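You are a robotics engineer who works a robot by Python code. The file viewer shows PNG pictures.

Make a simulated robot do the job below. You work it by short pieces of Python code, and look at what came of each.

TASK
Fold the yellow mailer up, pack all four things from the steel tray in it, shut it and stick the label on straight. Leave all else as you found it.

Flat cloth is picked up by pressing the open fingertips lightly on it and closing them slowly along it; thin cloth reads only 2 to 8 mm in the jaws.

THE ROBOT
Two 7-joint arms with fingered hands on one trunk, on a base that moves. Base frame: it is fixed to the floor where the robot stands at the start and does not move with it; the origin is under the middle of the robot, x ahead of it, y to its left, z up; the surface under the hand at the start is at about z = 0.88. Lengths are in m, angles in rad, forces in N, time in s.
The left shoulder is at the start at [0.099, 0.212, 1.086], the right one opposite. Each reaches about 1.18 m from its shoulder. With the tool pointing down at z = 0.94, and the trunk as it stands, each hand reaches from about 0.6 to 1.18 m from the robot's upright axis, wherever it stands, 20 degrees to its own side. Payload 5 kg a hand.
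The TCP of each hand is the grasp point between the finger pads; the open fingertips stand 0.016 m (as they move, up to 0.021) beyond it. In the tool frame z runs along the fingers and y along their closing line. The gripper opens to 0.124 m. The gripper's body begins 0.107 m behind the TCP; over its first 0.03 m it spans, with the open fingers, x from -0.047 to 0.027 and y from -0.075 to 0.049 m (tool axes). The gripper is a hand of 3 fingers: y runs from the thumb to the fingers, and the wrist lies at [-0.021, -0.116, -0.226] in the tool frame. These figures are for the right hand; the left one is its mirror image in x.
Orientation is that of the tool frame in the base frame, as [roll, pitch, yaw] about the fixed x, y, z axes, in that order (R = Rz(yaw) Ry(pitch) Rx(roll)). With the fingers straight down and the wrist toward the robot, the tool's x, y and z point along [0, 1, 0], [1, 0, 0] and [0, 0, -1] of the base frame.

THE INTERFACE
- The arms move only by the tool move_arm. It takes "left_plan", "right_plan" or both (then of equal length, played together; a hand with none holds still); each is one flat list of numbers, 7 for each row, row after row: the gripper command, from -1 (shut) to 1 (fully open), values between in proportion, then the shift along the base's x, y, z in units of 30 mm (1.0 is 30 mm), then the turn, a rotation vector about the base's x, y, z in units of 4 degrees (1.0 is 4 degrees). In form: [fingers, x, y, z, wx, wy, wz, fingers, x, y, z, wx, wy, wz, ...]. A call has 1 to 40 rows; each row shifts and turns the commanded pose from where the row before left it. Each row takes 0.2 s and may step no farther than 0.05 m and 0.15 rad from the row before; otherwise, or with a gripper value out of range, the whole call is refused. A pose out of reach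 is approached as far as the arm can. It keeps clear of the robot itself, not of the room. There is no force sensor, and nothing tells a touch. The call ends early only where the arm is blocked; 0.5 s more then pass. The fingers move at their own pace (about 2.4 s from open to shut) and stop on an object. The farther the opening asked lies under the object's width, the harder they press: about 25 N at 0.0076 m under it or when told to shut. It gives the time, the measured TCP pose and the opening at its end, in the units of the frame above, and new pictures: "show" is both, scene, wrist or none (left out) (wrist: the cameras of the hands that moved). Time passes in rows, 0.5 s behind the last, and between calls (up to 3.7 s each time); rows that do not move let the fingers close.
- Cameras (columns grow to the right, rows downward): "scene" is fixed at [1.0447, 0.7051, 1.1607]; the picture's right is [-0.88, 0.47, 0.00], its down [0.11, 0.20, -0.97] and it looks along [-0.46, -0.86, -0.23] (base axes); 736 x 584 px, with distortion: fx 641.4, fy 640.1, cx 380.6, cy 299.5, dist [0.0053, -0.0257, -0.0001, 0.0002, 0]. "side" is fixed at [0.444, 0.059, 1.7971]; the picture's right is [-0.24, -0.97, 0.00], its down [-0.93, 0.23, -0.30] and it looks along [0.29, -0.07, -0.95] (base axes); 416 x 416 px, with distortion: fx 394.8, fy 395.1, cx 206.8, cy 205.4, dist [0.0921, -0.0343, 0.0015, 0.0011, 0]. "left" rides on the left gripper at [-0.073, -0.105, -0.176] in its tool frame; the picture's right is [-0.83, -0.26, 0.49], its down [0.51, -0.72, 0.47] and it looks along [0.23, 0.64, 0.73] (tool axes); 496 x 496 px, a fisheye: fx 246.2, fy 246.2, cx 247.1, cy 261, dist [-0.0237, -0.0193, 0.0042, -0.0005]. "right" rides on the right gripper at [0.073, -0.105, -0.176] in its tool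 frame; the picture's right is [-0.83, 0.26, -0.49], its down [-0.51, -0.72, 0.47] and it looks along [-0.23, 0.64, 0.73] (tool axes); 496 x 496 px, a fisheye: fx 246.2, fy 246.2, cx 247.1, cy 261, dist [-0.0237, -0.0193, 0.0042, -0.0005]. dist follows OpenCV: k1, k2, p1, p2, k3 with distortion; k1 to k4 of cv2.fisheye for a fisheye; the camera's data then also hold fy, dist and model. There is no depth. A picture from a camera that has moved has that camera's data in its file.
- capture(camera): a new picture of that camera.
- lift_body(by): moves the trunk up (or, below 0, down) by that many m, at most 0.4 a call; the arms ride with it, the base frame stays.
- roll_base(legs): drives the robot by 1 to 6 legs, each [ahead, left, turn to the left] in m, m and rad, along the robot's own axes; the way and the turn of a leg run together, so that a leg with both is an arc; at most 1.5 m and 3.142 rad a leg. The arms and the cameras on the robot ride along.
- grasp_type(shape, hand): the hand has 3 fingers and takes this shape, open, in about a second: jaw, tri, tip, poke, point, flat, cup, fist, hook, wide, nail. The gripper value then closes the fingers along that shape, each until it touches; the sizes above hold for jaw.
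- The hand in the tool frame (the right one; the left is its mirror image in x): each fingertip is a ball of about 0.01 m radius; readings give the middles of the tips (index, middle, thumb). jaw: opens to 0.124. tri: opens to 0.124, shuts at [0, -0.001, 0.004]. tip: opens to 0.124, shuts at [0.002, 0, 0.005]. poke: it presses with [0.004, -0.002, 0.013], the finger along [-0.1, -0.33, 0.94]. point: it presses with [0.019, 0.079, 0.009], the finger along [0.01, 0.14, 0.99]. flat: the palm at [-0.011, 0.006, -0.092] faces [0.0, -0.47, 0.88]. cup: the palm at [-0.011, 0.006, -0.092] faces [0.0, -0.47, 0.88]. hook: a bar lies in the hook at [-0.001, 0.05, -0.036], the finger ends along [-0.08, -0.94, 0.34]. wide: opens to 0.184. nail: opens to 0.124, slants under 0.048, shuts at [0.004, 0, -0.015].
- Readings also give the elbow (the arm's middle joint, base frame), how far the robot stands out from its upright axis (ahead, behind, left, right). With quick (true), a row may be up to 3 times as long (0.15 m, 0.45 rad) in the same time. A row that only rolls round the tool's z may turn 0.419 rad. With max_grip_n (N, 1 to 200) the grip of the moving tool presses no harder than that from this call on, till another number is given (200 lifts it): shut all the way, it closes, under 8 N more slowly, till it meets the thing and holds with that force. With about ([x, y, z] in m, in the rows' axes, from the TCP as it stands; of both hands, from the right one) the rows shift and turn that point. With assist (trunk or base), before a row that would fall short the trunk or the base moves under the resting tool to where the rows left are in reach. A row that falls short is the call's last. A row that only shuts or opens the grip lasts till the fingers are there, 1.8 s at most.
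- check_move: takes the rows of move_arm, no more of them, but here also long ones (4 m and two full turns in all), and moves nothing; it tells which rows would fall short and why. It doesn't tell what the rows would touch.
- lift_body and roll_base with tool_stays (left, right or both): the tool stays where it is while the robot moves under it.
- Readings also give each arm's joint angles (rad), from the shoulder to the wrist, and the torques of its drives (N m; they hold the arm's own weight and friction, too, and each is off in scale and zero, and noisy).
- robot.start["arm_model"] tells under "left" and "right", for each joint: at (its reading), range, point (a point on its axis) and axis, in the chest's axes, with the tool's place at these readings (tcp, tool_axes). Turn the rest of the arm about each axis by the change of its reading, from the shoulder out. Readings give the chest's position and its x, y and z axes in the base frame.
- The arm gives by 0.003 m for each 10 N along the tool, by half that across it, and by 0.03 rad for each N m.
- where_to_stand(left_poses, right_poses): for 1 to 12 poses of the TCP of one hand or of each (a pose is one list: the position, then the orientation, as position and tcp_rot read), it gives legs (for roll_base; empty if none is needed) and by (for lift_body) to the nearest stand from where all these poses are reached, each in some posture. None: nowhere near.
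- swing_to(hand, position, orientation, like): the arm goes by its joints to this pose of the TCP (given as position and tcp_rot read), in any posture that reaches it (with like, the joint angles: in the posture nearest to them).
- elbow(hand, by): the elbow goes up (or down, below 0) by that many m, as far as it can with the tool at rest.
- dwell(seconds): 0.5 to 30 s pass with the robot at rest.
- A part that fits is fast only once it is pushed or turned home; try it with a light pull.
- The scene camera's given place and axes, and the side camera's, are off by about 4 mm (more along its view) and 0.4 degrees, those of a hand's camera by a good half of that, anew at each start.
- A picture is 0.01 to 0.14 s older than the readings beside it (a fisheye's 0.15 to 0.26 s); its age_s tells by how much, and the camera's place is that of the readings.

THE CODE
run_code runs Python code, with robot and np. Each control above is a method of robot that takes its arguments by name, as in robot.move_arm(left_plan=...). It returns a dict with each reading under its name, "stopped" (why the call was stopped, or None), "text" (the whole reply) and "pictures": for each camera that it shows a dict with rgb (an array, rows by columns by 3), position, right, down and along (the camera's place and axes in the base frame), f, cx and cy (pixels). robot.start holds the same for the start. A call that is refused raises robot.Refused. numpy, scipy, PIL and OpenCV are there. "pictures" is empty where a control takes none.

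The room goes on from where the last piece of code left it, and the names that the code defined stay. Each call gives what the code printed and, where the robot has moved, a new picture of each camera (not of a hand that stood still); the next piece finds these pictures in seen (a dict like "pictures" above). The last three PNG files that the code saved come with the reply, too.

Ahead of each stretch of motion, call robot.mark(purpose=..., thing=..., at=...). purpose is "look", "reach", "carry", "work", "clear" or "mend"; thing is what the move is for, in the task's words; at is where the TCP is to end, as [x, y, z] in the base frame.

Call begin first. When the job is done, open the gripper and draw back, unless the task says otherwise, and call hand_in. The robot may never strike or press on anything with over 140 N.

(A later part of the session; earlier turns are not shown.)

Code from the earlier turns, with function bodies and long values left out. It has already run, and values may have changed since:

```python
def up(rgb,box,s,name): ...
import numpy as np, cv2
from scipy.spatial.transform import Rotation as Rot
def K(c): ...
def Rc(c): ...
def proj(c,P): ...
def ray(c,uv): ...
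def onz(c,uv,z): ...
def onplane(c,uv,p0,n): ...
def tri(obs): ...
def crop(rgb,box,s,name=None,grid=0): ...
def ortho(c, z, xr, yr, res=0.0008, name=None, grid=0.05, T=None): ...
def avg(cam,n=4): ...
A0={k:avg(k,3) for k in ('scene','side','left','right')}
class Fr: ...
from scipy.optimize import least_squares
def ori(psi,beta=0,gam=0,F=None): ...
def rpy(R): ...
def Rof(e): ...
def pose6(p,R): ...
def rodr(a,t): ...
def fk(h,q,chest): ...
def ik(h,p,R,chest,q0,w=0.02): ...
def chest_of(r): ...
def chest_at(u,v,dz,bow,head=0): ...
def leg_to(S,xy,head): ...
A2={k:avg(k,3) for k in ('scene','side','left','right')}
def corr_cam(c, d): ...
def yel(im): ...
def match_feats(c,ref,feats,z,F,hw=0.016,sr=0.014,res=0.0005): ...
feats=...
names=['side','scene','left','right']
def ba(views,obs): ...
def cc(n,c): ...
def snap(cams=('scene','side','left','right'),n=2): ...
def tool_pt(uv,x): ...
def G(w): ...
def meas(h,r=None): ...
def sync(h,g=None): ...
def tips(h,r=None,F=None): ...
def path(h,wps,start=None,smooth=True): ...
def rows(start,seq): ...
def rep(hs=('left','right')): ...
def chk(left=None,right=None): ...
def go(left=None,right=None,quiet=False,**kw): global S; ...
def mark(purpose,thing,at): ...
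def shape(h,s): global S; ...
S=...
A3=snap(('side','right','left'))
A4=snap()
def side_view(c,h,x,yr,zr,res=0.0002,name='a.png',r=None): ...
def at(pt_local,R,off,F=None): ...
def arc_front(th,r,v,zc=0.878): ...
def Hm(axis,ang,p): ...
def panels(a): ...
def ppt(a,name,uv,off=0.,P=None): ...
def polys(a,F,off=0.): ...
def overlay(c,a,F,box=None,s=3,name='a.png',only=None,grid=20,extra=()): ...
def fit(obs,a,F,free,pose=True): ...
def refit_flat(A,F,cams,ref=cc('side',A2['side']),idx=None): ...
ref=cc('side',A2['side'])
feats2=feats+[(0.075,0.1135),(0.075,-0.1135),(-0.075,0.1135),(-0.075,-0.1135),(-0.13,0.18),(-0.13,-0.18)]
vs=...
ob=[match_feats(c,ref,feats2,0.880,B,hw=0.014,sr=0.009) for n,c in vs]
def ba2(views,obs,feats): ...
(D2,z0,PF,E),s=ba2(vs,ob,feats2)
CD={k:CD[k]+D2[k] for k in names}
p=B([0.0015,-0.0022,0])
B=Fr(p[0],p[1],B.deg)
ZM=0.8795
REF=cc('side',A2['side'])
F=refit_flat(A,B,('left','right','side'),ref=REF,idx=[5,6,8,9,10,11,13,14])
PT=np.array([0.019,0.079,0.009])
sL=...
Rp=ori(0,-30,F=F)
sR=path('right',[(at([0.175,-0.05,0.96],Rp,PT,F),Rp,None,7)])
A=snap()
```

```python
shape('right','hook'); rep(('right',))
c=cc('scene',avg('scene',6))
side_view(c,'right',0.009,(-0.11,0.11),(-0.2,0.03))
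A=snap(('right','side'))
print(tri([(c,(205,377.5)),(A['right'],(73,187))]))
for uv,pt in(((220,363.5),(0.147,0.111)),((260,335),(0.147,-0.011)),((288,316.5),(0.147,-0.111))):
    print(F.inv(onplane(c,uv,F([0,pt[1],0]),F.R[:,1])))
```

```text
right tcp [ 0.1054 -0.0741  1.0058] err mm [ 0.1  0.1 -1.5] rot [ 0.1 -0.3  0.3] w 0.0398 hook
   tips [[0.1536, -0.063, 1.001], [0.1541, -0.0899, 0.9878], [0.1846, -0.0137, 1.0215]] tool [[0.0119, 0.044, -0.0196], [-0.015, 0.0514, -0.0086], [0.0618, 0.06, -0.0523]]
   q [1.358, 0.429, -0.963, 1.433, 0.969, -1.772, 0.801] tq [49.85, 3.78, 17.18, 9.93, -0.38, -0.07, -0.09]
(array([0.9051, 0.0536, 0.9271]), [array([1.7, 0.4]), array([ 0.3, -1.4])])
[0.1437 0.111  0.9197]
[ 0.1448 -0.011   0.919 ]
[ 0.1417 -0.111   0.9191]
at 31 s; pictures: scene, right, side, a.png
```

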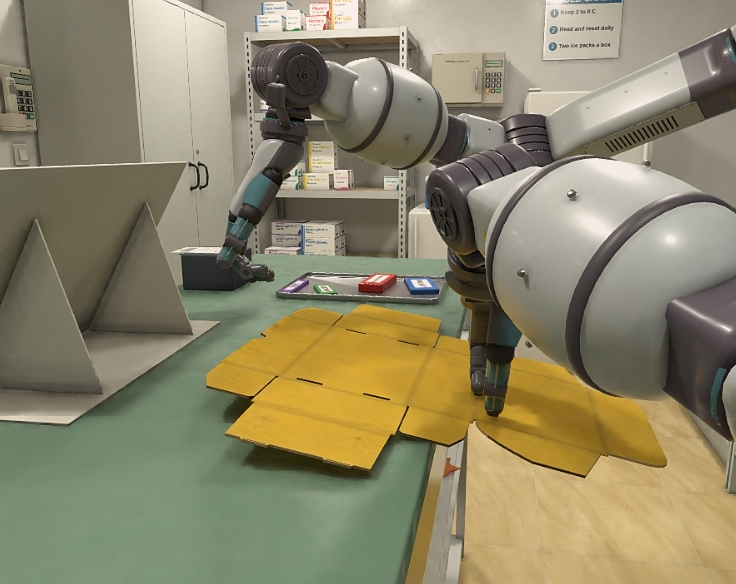

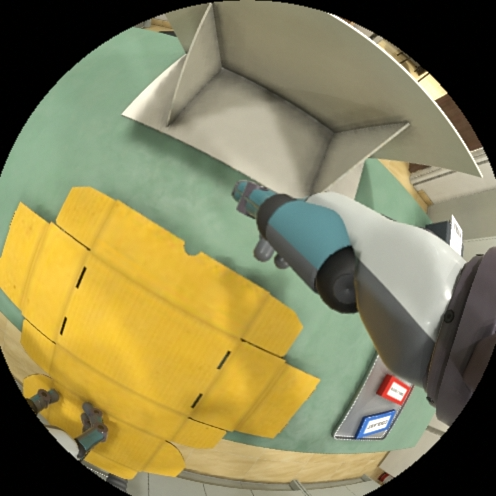

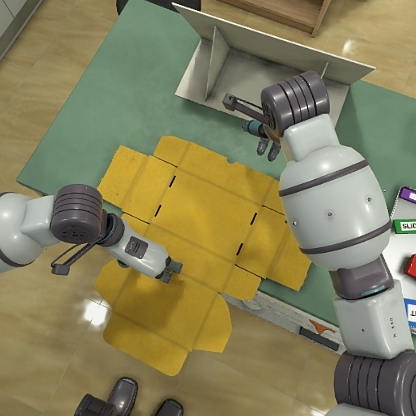

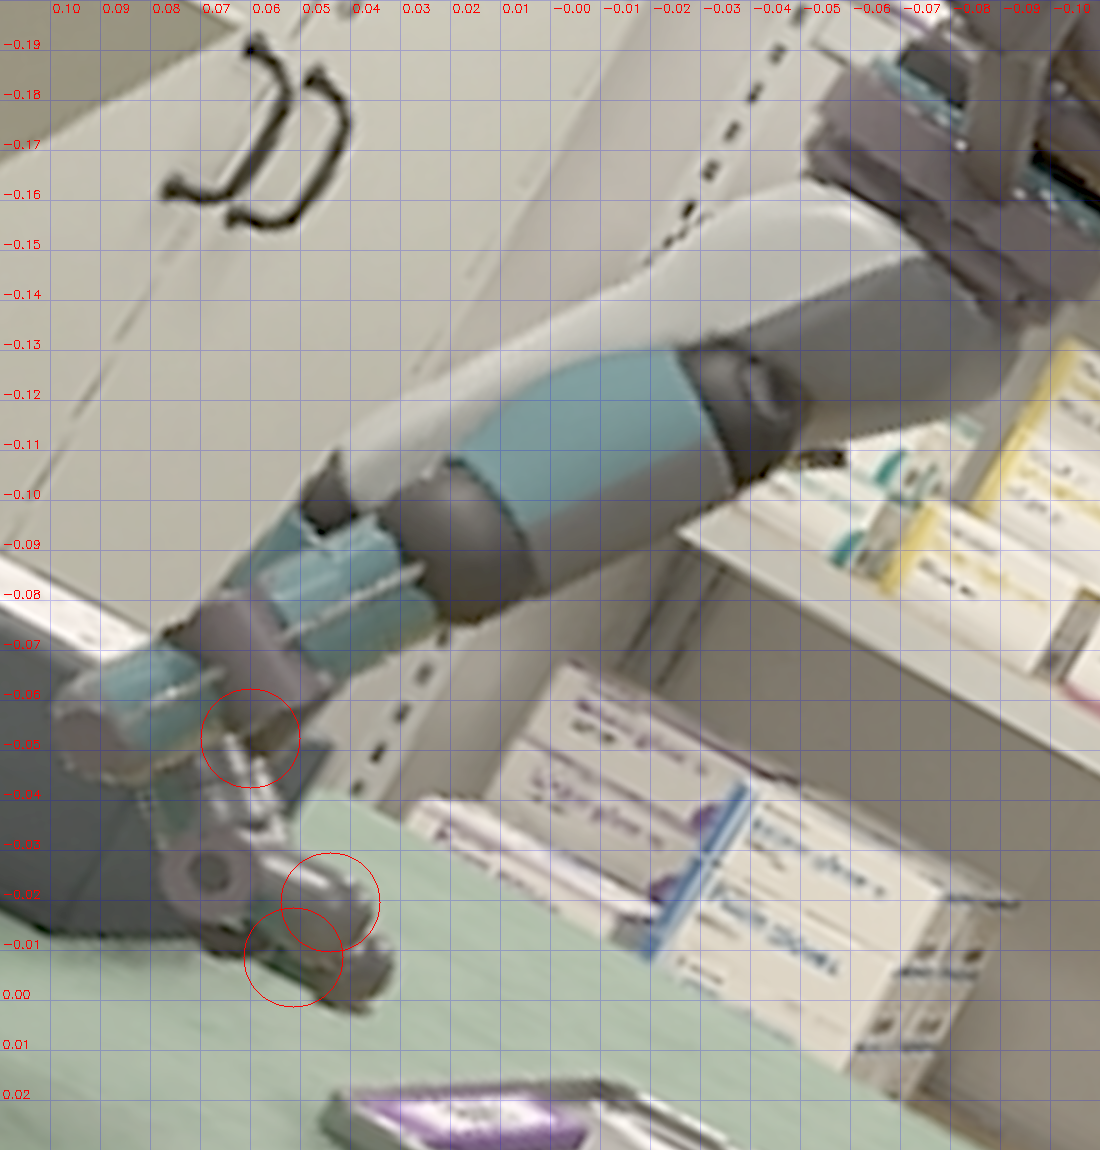

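```python
HI=np.array([0.0119,0.044,-0.0196]); HM=np.array([-0.015,0.0514,-0.0086])
for g in(-10,10):
    R=ori(0,-15,g,F=F); print(g,F.R.T@R@(HI-HM))
Rh=ori(0,-15,-10,F=F); print('thumb',F.R.T@Rh@(np.array([0.0618,0.06,-0.0523])-HI))
mark('reach','yellow mailer front wall',at([0.129,-0.04,0.902],Rh,HI,F))
sR=path('right',[(at([0.166,-0.04,0.935],Rh,HI,F),Rh,None,4),(at([0.162,-0.04,0.902],Rh,HI,F),Rh,None,3),(at([0.128,-0.04,0.902],Rh,HI,F),Rh,None,4)])
chk(None,sR); go(None,sR)
A=snap(('scene',)); crop(A['scene']['rgb'],(170,260,420,450),5,'a.png',20);
```

```text
-10 [-0.0056  0.0284  0.0079]
10 [-0.0031  0.0246  0.0169]
thumb [0.0215 0.0548 0.0186]
check: every row is in reach
right fingertips at the last pose, as now bent (base frame): [[0.767, -0.114, 0.901], [0.752, -0.138, 0.895], [0.819, -0.085, 0.92]]
t 34.2
right tcp [ 0.0759 -0.0599  0.8971] err mm [ 0.3 -0.2  0.4] rot [0.2 0.  0. ] w 0.0398 hook
   tips [[0.1213, -0.0452, 0.9033], [0.1248, -0.0735, 0.8995], [0.1449, 0.007, 0.9208]] tool [[0.0124, 0.0419, -0.02], [-0.0149, 0.0469, -0.0127], [0.0605, 0.0591, -0.0514]]
   q [1.232, 0.468, -1.133, 1.621, 0.632, -1.621, 0.915] tq [45.45, 3.12, 17.33, 9.76, -0.72, -0.06, -0.03]
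at 34 s; pictures: scene, right, side, a.png
```

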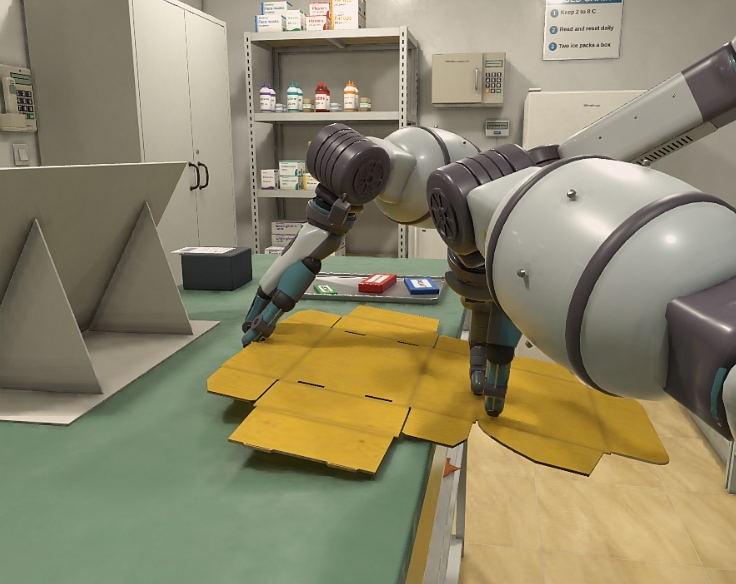

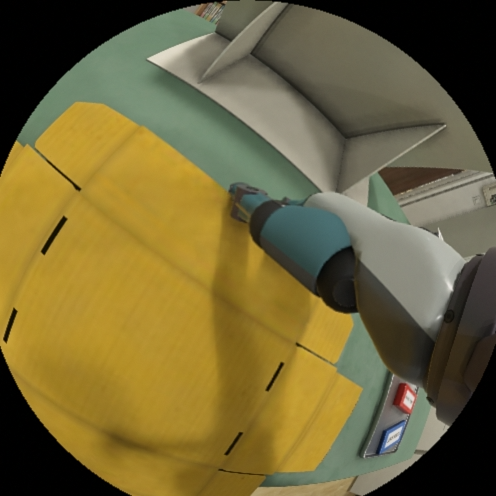

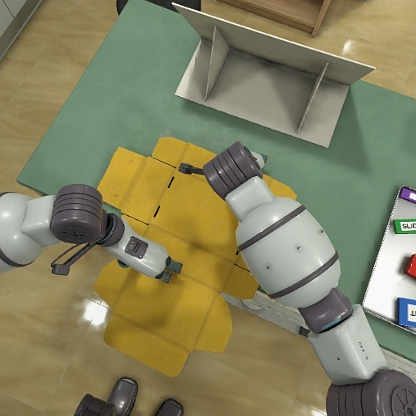

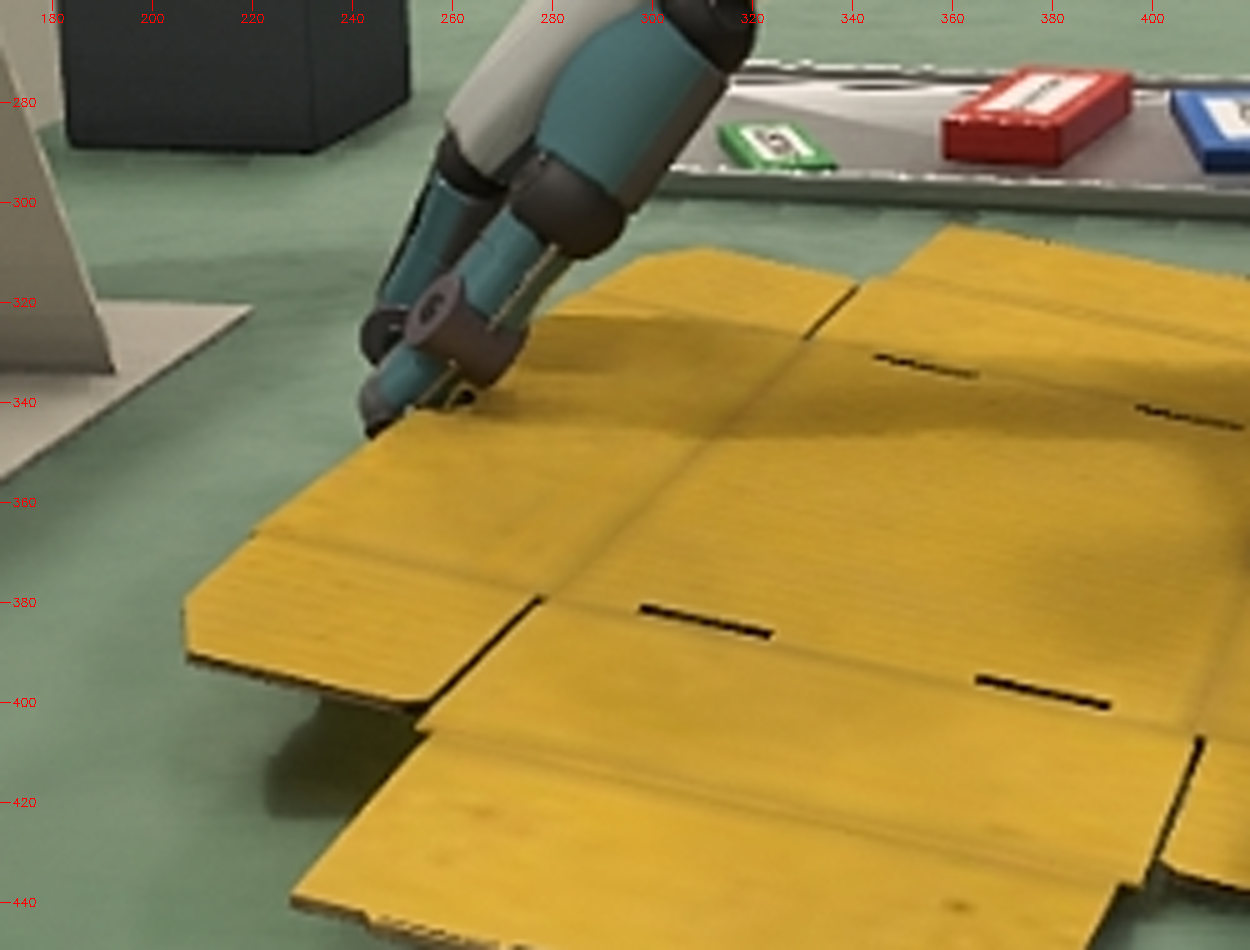

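```python
HI=np.array(S['right_fingertips'][0]); HM=np.array(S['right_fingertips'][1])
Rh=ori(0,-15,-3,F=F)
mark('work','yellow mailer base',F([-0.03,0.06,0.894]))
sL=path('left',[(F([-0.160,0.06,0.912]),None,None,3),(F([-0.10,0.06,0.928]),ori(-85,4,F=F),None,3),(F([-0.034,0.06,0.922]),None,None,3),(F([-0.032,0.06,0.8945]),None,None,6)])
sR=path('right',[(at([0.128,-0.04,0.9035],Rh,HI,F),Rh,None,3)])
go(sL,sR)
A=snap(); overlay(A['scene'],{'front':33},F,(170,260,480,490),4.5,'a.png');overlay(A['right'],{'front':33},F,(0,80,400,496),3,'b.png');
```

```text
t 37.8
left tcp [-0.0342  0.0599  0.9029] err mm [0.5 1.8 8.4] rot [ 1.1 -0.3 -0.2] w 0.0384 jaw
   tips [[-0.0406, 0.0289, 0.8992], [-0.0159, 0.0308, 0.8997], [-0.036, 0.0901, 0.8971]] tool [[-0.0083, 0.0303, 0.0052], [0.0165, 0.0299, 0.0048], [0.0, -0.0306, 0.0042]]
   q [0.942, 0.63, -0.805, 1.78, 1.374, -1.276, -0.75] tq [22.92, 13.35, 6.44, 5.37, -0.82, 0.28, -0.02]
right tcp [ 0.0769 -0.058   0.8936] err mm [-0.3 -0.  -2.1] rot [-0.2  0.3  0. ] w 0.0398 hook
   tips [[0.1237, -0.0469, 0.8998], [0.1253, -0.0733, 0.8943], [0.1477, 0.0046, 0.9246]] tool [[0.0112, 0.0433, -0.0189], [-0.0149, 0.0469, -0.0127], [0.0615, 0.0587, -0.0517]]
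   q [1.199, 0.496, -1.089, 1.63, 0.681, -1.548, 0.946] tq [48.9, 2.93, 20.65, 11.16, -1.02, 0.31, -0.03]
at 38 s; pictures: scene, right, left, side, a.png, b.png
```

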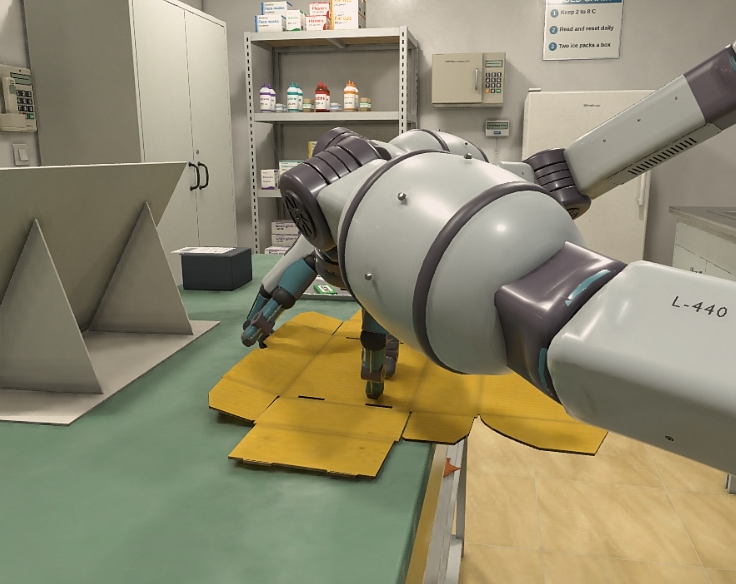

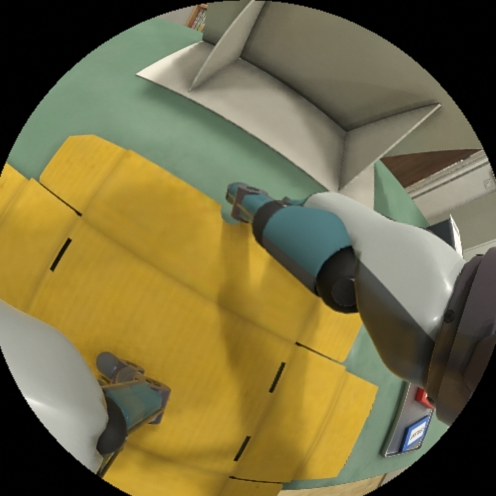

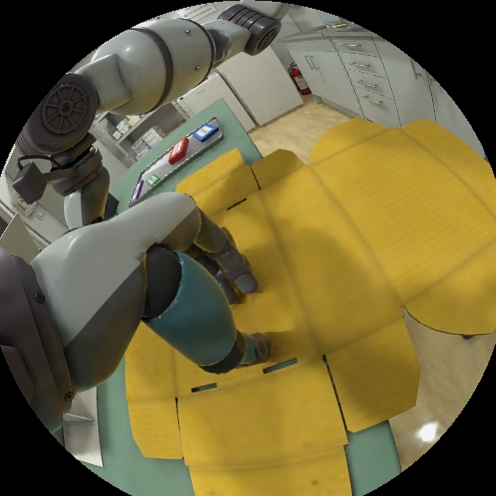

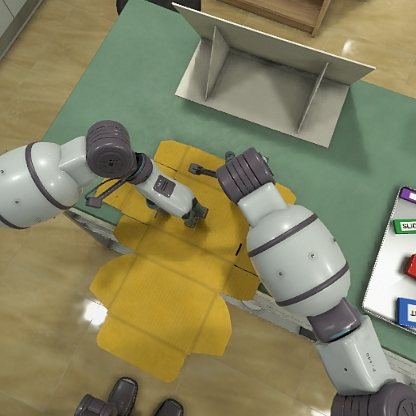

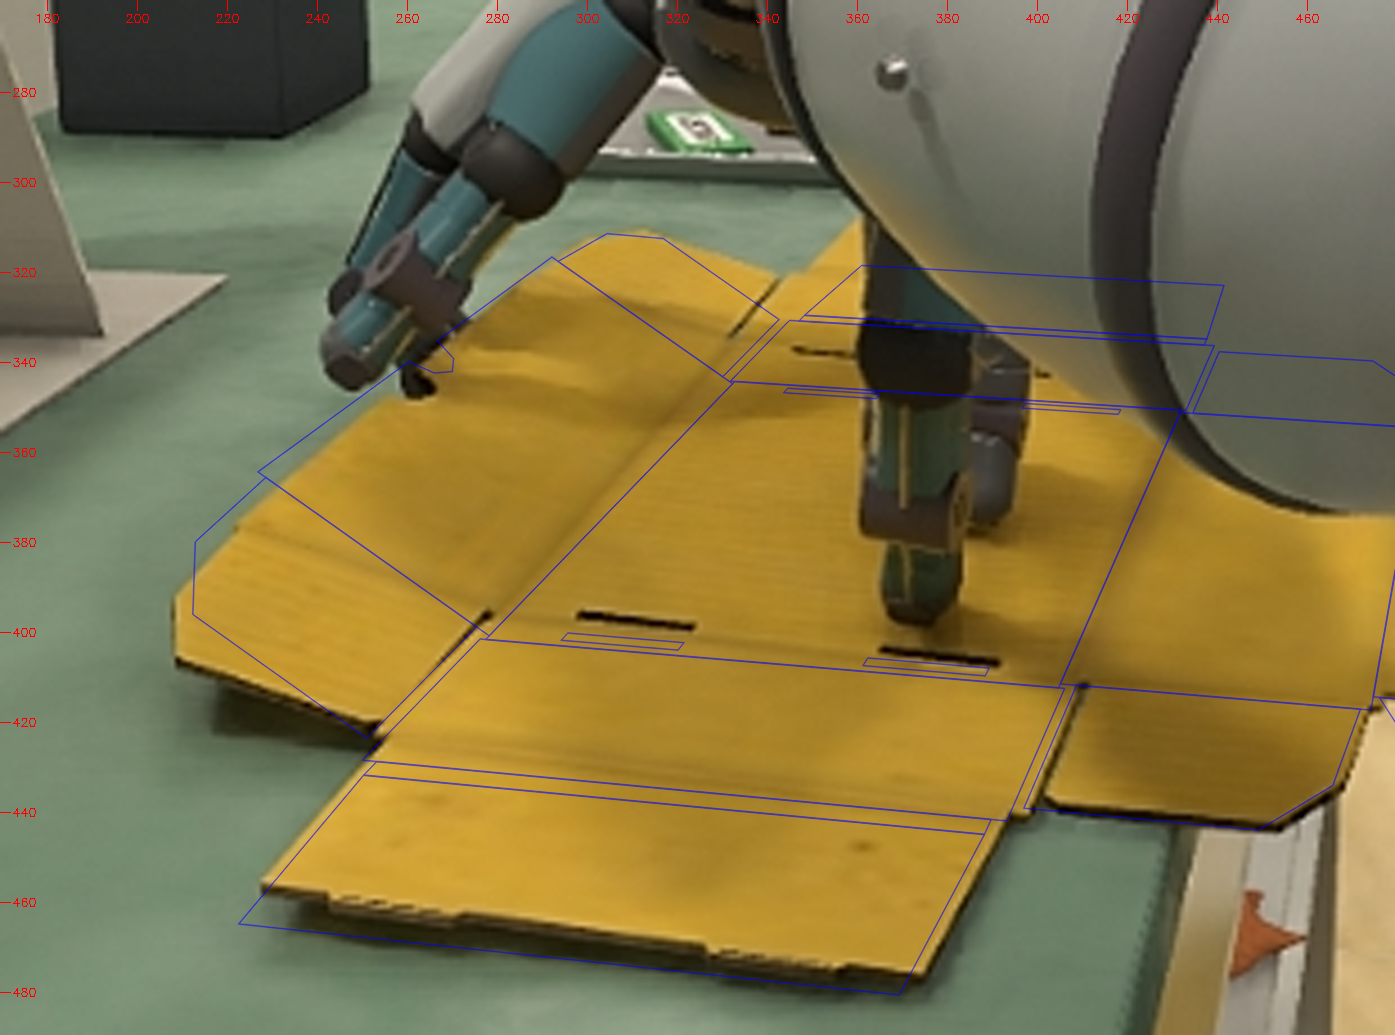

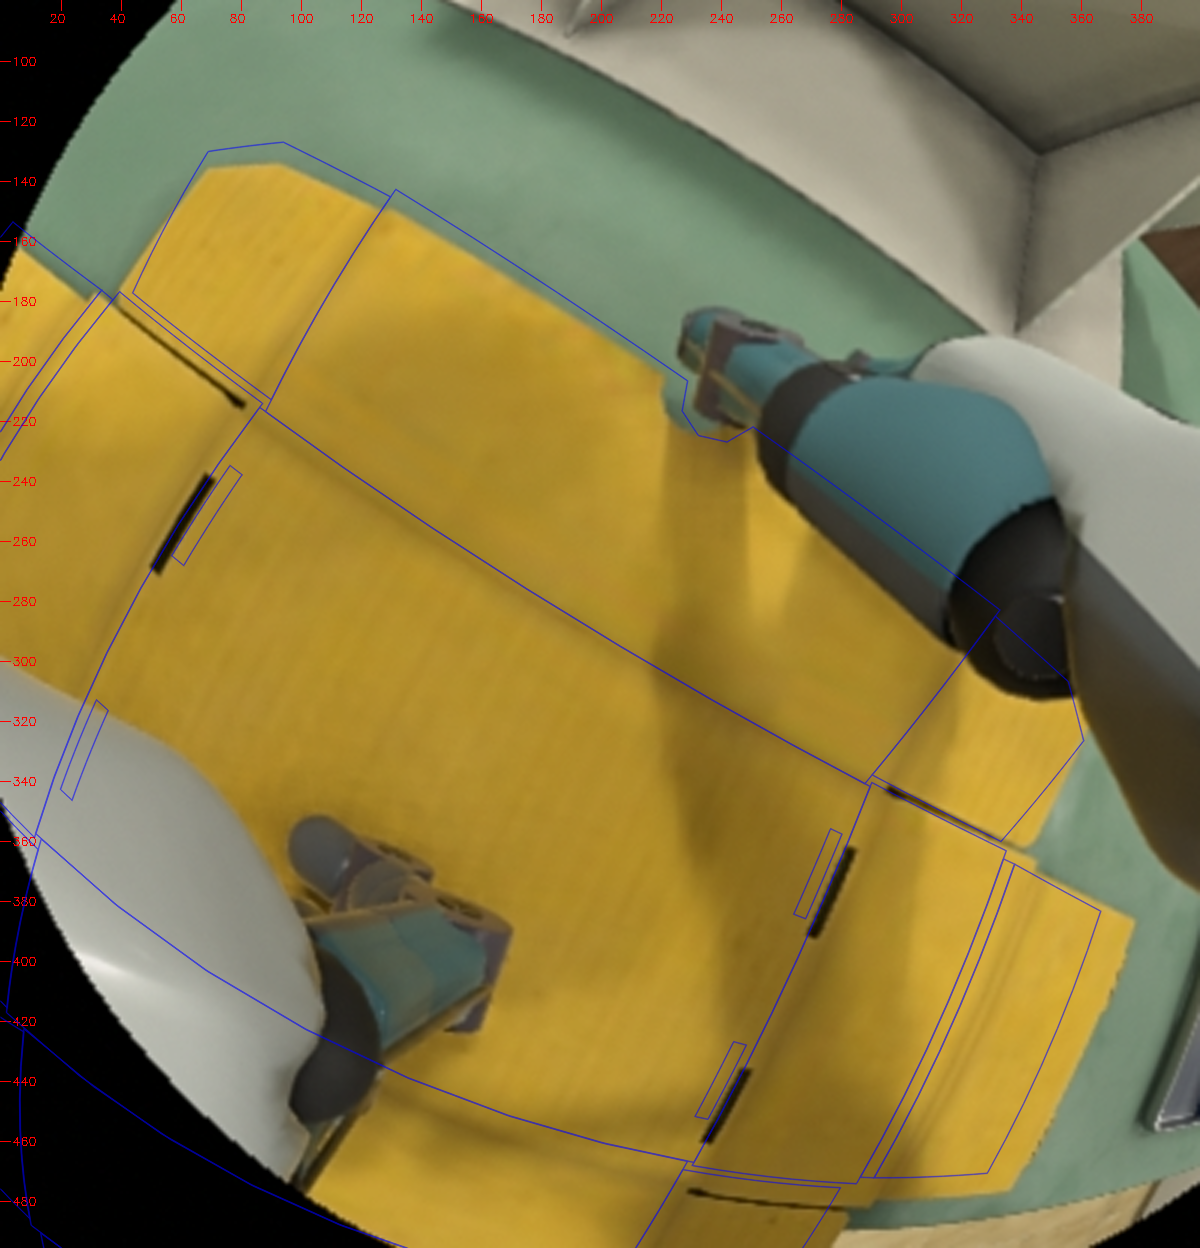

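```python
def fing_front(phi,r,v,uc=0.071,zc=0.880): 
    t=np.radians(phi); return [uc+r*np.cos(t),v,zc+r*np.sin(t)]
mark('work','yellow mailer front wall',at(fing_front(70,0.06,-0.03),Rh,HI,F))
wp=[(at(fing_front(ph,r,v),Rh,HI,F),Rh,None,2) for ph,r,v in((31,0.061,-0.04),(43,0.061,-0.037),(56,0.06,-0.034),(70,0.06,-0.03))]
go(None,path('right',wp)); rep(('left',))
A=snap(); overlay(A['scene'],{'front':80},F,(170,260,480,490),4.5,'a.png');overlay(A['right'],{'front':80},F,(0,80,400,496),3,'b.png');
```

```text
t 39.9
right tcp [ 0.0421 -0.0489  0.9279] err mm [ 1.2 -1.8 -0.7] rot [-0.1 -0.1 -0.3] w 0.04 hook
   tips [[0.087, -0.0377, 0.9366], [0.0904, -0.0645, 0.9289], [0.1131, 0.0133, 0.9595]] tool [[0.0114, 0.0408, -0.0205], [-0.0149, 0.0469, -0.0127], [0.0615, 0.0587, -0.0517]]
   q [1.199, 0.515, -1.07, 1.759, 0.686, -1.644, 1.009] tq [44.9, 1.19, 18.74, 11.98, 0.18, 0.26, 0.02]
left tcp [-0.035   0.0587  0.9018] err mm [-0.3  0.6  7.3] rot [ 0.9  0.  -0.1] w 0.0409 jaw
   tips [[-0.0414, 0.0277, 0.8982], [-0.0173, 0.0285, 0.8984], [-0.0381, 0.0885, 0.8973]] tool [[-0.0083, 0.0303, 0.0052], [0.0158, 0.0311, 0.0051], [-0.0012, -0.0301, 0.0029]]
   q [0.941, 0.63, -0.805, 1.778, 1.375, -1.276, -0.75] tq [24.38, 12.71, 10.05, 5.31, -0.78, 0.6, -0.06]
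at 40 s; pictures: scene, right, side, a.png, b.png
```

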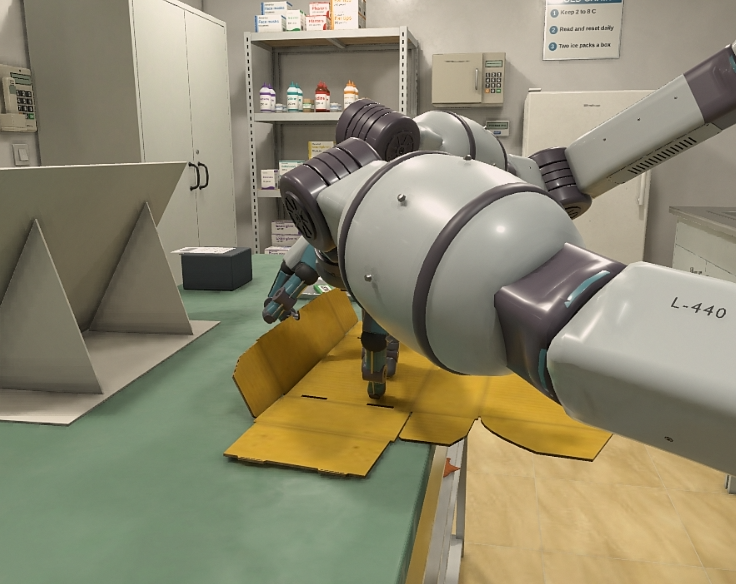

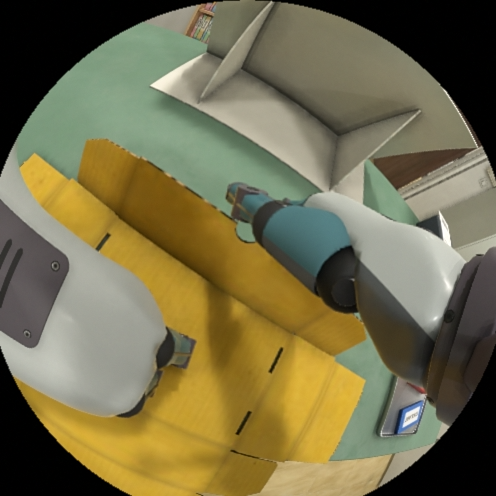

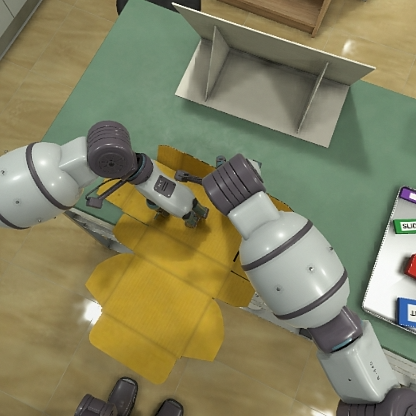

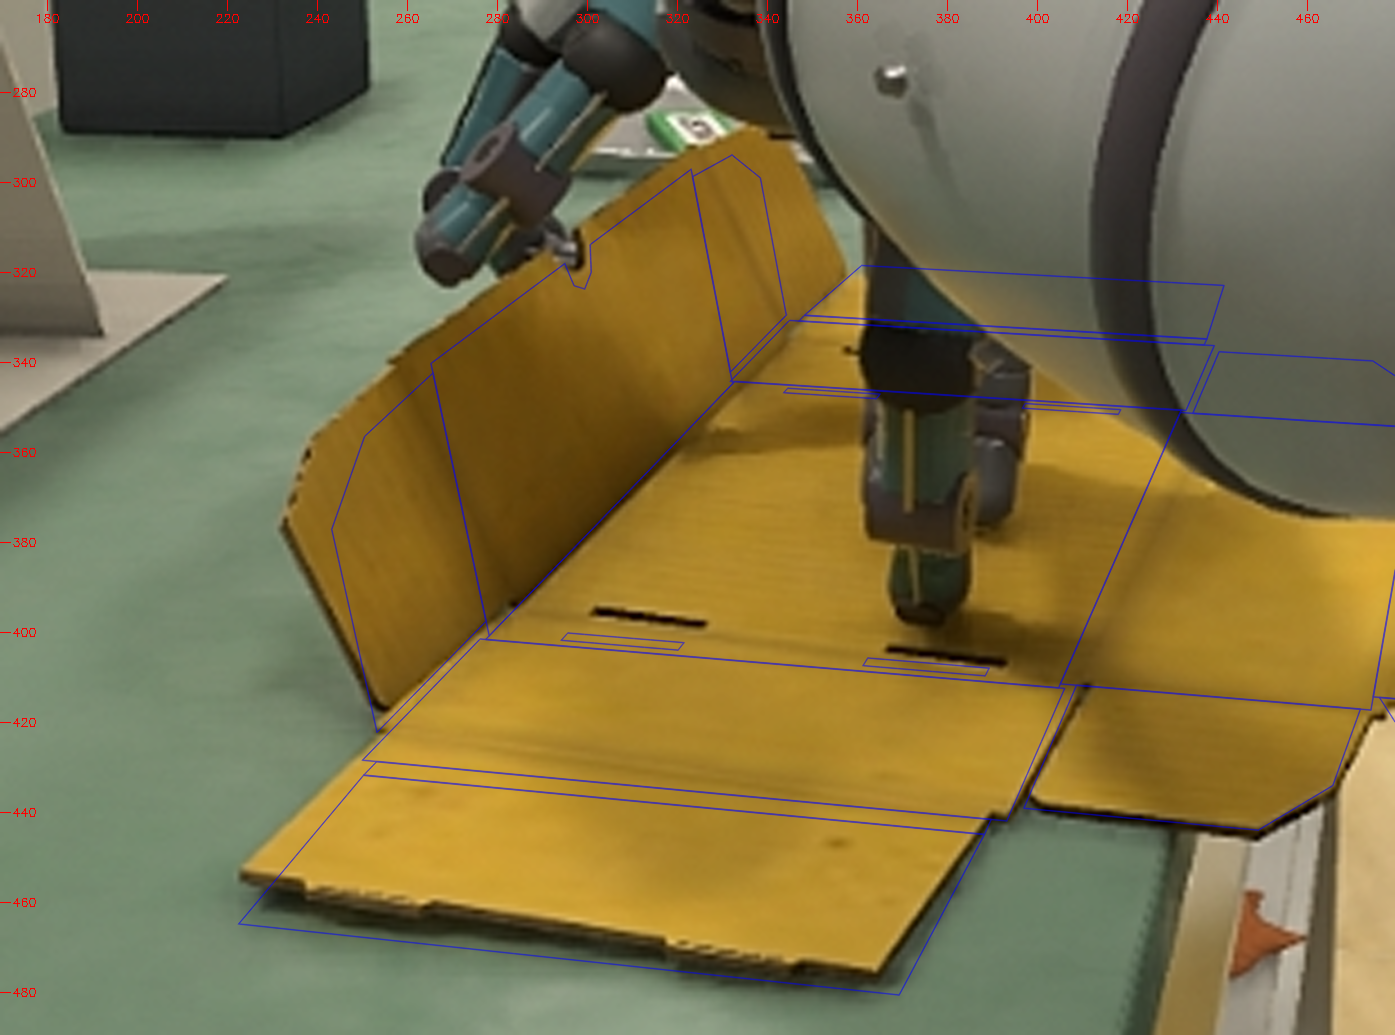

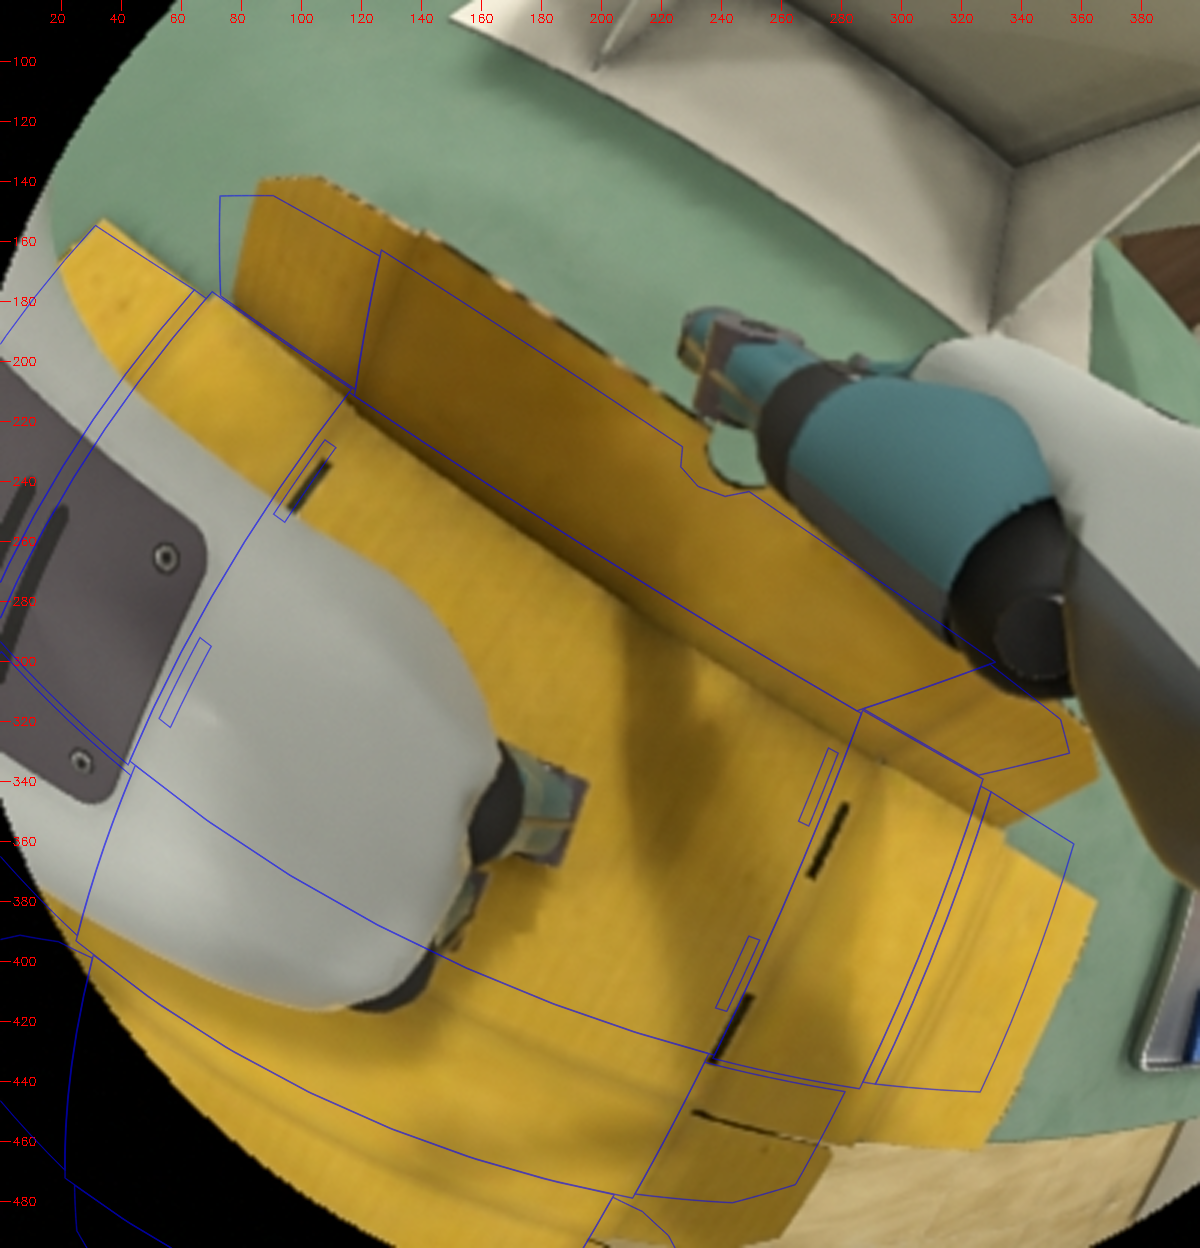

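```python
lib6=r'''
def px(box,s): return lambda X,Y: np.array([(X+0.5)/s-0.5+box[0],(Y+0.5)/s-0.5+box[1]])
class Fr6(Fr):
    def __init__(s,F,d):
        s.deg=F.deg+d[2]; s.R=Rot.from_euler('z',s.deg,degrees=True).as_matrix()@Rot.from_euler('xy',d[4:6],degrees=True).as_matrix()
        c=np.array([F.o[0]+d[0],F.o[1]+d[1],ZM+d[3]]); s.o=c-s.R@np.array([0,0,ZM]); s.c=c
    def flat(s): return Fr(s.c[0],s.c[1],s.deg)
def fit6(obs,a,F,free):
    def un(x):
        a2=dict(a); a2.update({k:x[6+i] for i,k in enumerate(free)}); return a2,Fr6(F,x[:6])
    def f(x):
        a2,F2=un(x); P=panels(a2)
        return np.concatenate([proj(c,F2(ppt(a2,n,uv,0,P)))-p for c,n,uv,p in obs]+[x[:6]*np.array([30,30,0.1,100,0.2,0.2])])
    s=least_squares(f,np.r_[np.zeros(6),[a.get(k,0) for k in free]],x_scale=np.r_[0.001,0.001,1,0.001,1,1,np.ones(len(free))])
    a2,F2=un(s.x); print('res',s.fun[:-6].round(1)); print({k:round(a2[k],1) for k in free},'pose in B',B.inv(F2.c),round(F2.deg-B.deg,2),'roll,pitch',s.x[4:6]); return a2,F2
'''
open('lib6.py','w').write(lib6); exec(lib6)
s_=px((170,260),4.5); r_=px((0,80),3); cs,cr=A['scene'],A['right']
obs=[(cs,'base',(0.0395,0.1075),s_(649,617)),(cs,'base',(-0.0395,0.1075),s_(946,656)),(cs,'iL',(0.0685,0.267),s_(241,874)),(cs,'iL',(-0.0695,0.267),s_(878,971)),(cs,'feL',(0.128,0.181),s_(283,520)),(cs,'feL',(0.078,0.181),s_(383,712)),(cs,'front',(0.147,0.111),s_(388,358)),
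(cr,'base',(0.0395,-0.1075),r_(828,840)),(cr,'base',(-0.0395,-0.1075),r_(732,1029)),(cr,'iR',(0.0685,-0.267),r_(1097,902)),(cr,'iL',(0.0685,0.267),r_(103,219)),(cr,'feL',(0.128,0.181),r_(259,181)),(cr,'front',(0.147,0.111),r_(423,231)),(cr,'feR',(0.128,-0.181),r_(1099,778)),(cr,'feR',(0.078,-0.181),r_(1001,828))]
ang,F6=fit6(obs,{'front':60},F,['front']); F=F6.flat()
print(tips('right',F=F),tips('left',F=F))
```

```text
res [ 0.2 -1.8  0.6 -3.7 -1.   5.   0.1  2.6  1.9 -1.3  1.5 -2.2  0.2 -1.8  0.1 -0.4  0.2 -0.1 -1.9 -0.4  1.1  0.8 -0.  -1.2  2.1 -1.2 -1.8 -0.2 -1.4 -0.2]
{'front': np.float64(64.0)} pose in B [-0.0166 -0.0042  0.8905] -4.76 roll,pitch [-1.7622  0.2782]
[[ 0.106  -0.0248  0.9366]
 [ 0.1117 -0.0512  0.9289]
 [ 0.1278  0.0281  0.9595]] [[-0.0273  0.0298  0.8982]
 [-0.0034  0.0325  0.8984]
 [-0.0291  0.0906  0.8973]]
at 40 s; pictures: none, as the robot has not moved
```

```python
def ff(phi,r,v,beta):
    R=ori(0,beta,-3,F=F); return at(fing_front(phi,r,v,0.074,0.8795),R,HI,F),R
mark('work','yellow mailer front wall',ff(104,0.045,0.008,-26)[0])
wp=[(*ff(*a),None,2) for a in((68,0.055,-0.016,-17),(80,0.051,-0.008,-20),(92,0.048,0.0,-23),(104,0.045,0.008,-26))]
go(None,path('right',wp)); rep(('left',))
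A=snap(); overlay(A['scene'],{'front':118},F,(170,260,480,490),4.5,'a.png');overlay(A['right'],{'front':118},F,(0,80,400,496),3,'b.png');
```

```text
t 42.1
right tcp [ 0.0011 -0.0125  0.9263] err mm [ 1.3 -1.5  2.1] rot [ 0.1 -0.4 -0.2] w 0.0399 hook
   tips [[0.0474, -0.004, 0.9266], [0.0478, -0.0308, 0.9181], [0.0802, 0.045, 0.9447]] tool [[0.0114, 0.0408, -0.0205], [-0.0149, 0.0469, -0.0127], [0.0615, 0.0587, -0.0517]]
   q [1.203, 0.438, -1.058, 1.717, 0.815, -1.777, 1.082] tq [41.9, 0.83, 15.27, 11.09, 0.78, -0.47, -0.42]
left tcp [-0.0371  0.0581  0.9021] err mm [-2.4  0.   7.6] rot [1.  0.2 0.1] w 0.0398 jaw
   tips [[-0.0433, 0.0271, 0.8985], [-0.0195, 0.0278, 0.8987], [-0.0396, 0.0896, 0.8965]] tool [[-0.0083, 0.0303, 0.0052], [0.0155, 0.0312, 0.005], [-0.0005, -0.0318, 0.0039]]
   q [0.939, 0.63, -0.805, 1.782, 1.374, -1.274, -0.742] tq [27.06, 13.77, 12.42, 6.0, -1.51, 1.41, -0.51]
at 42 s; pictures: scene, right, side, a.png, b.png
```

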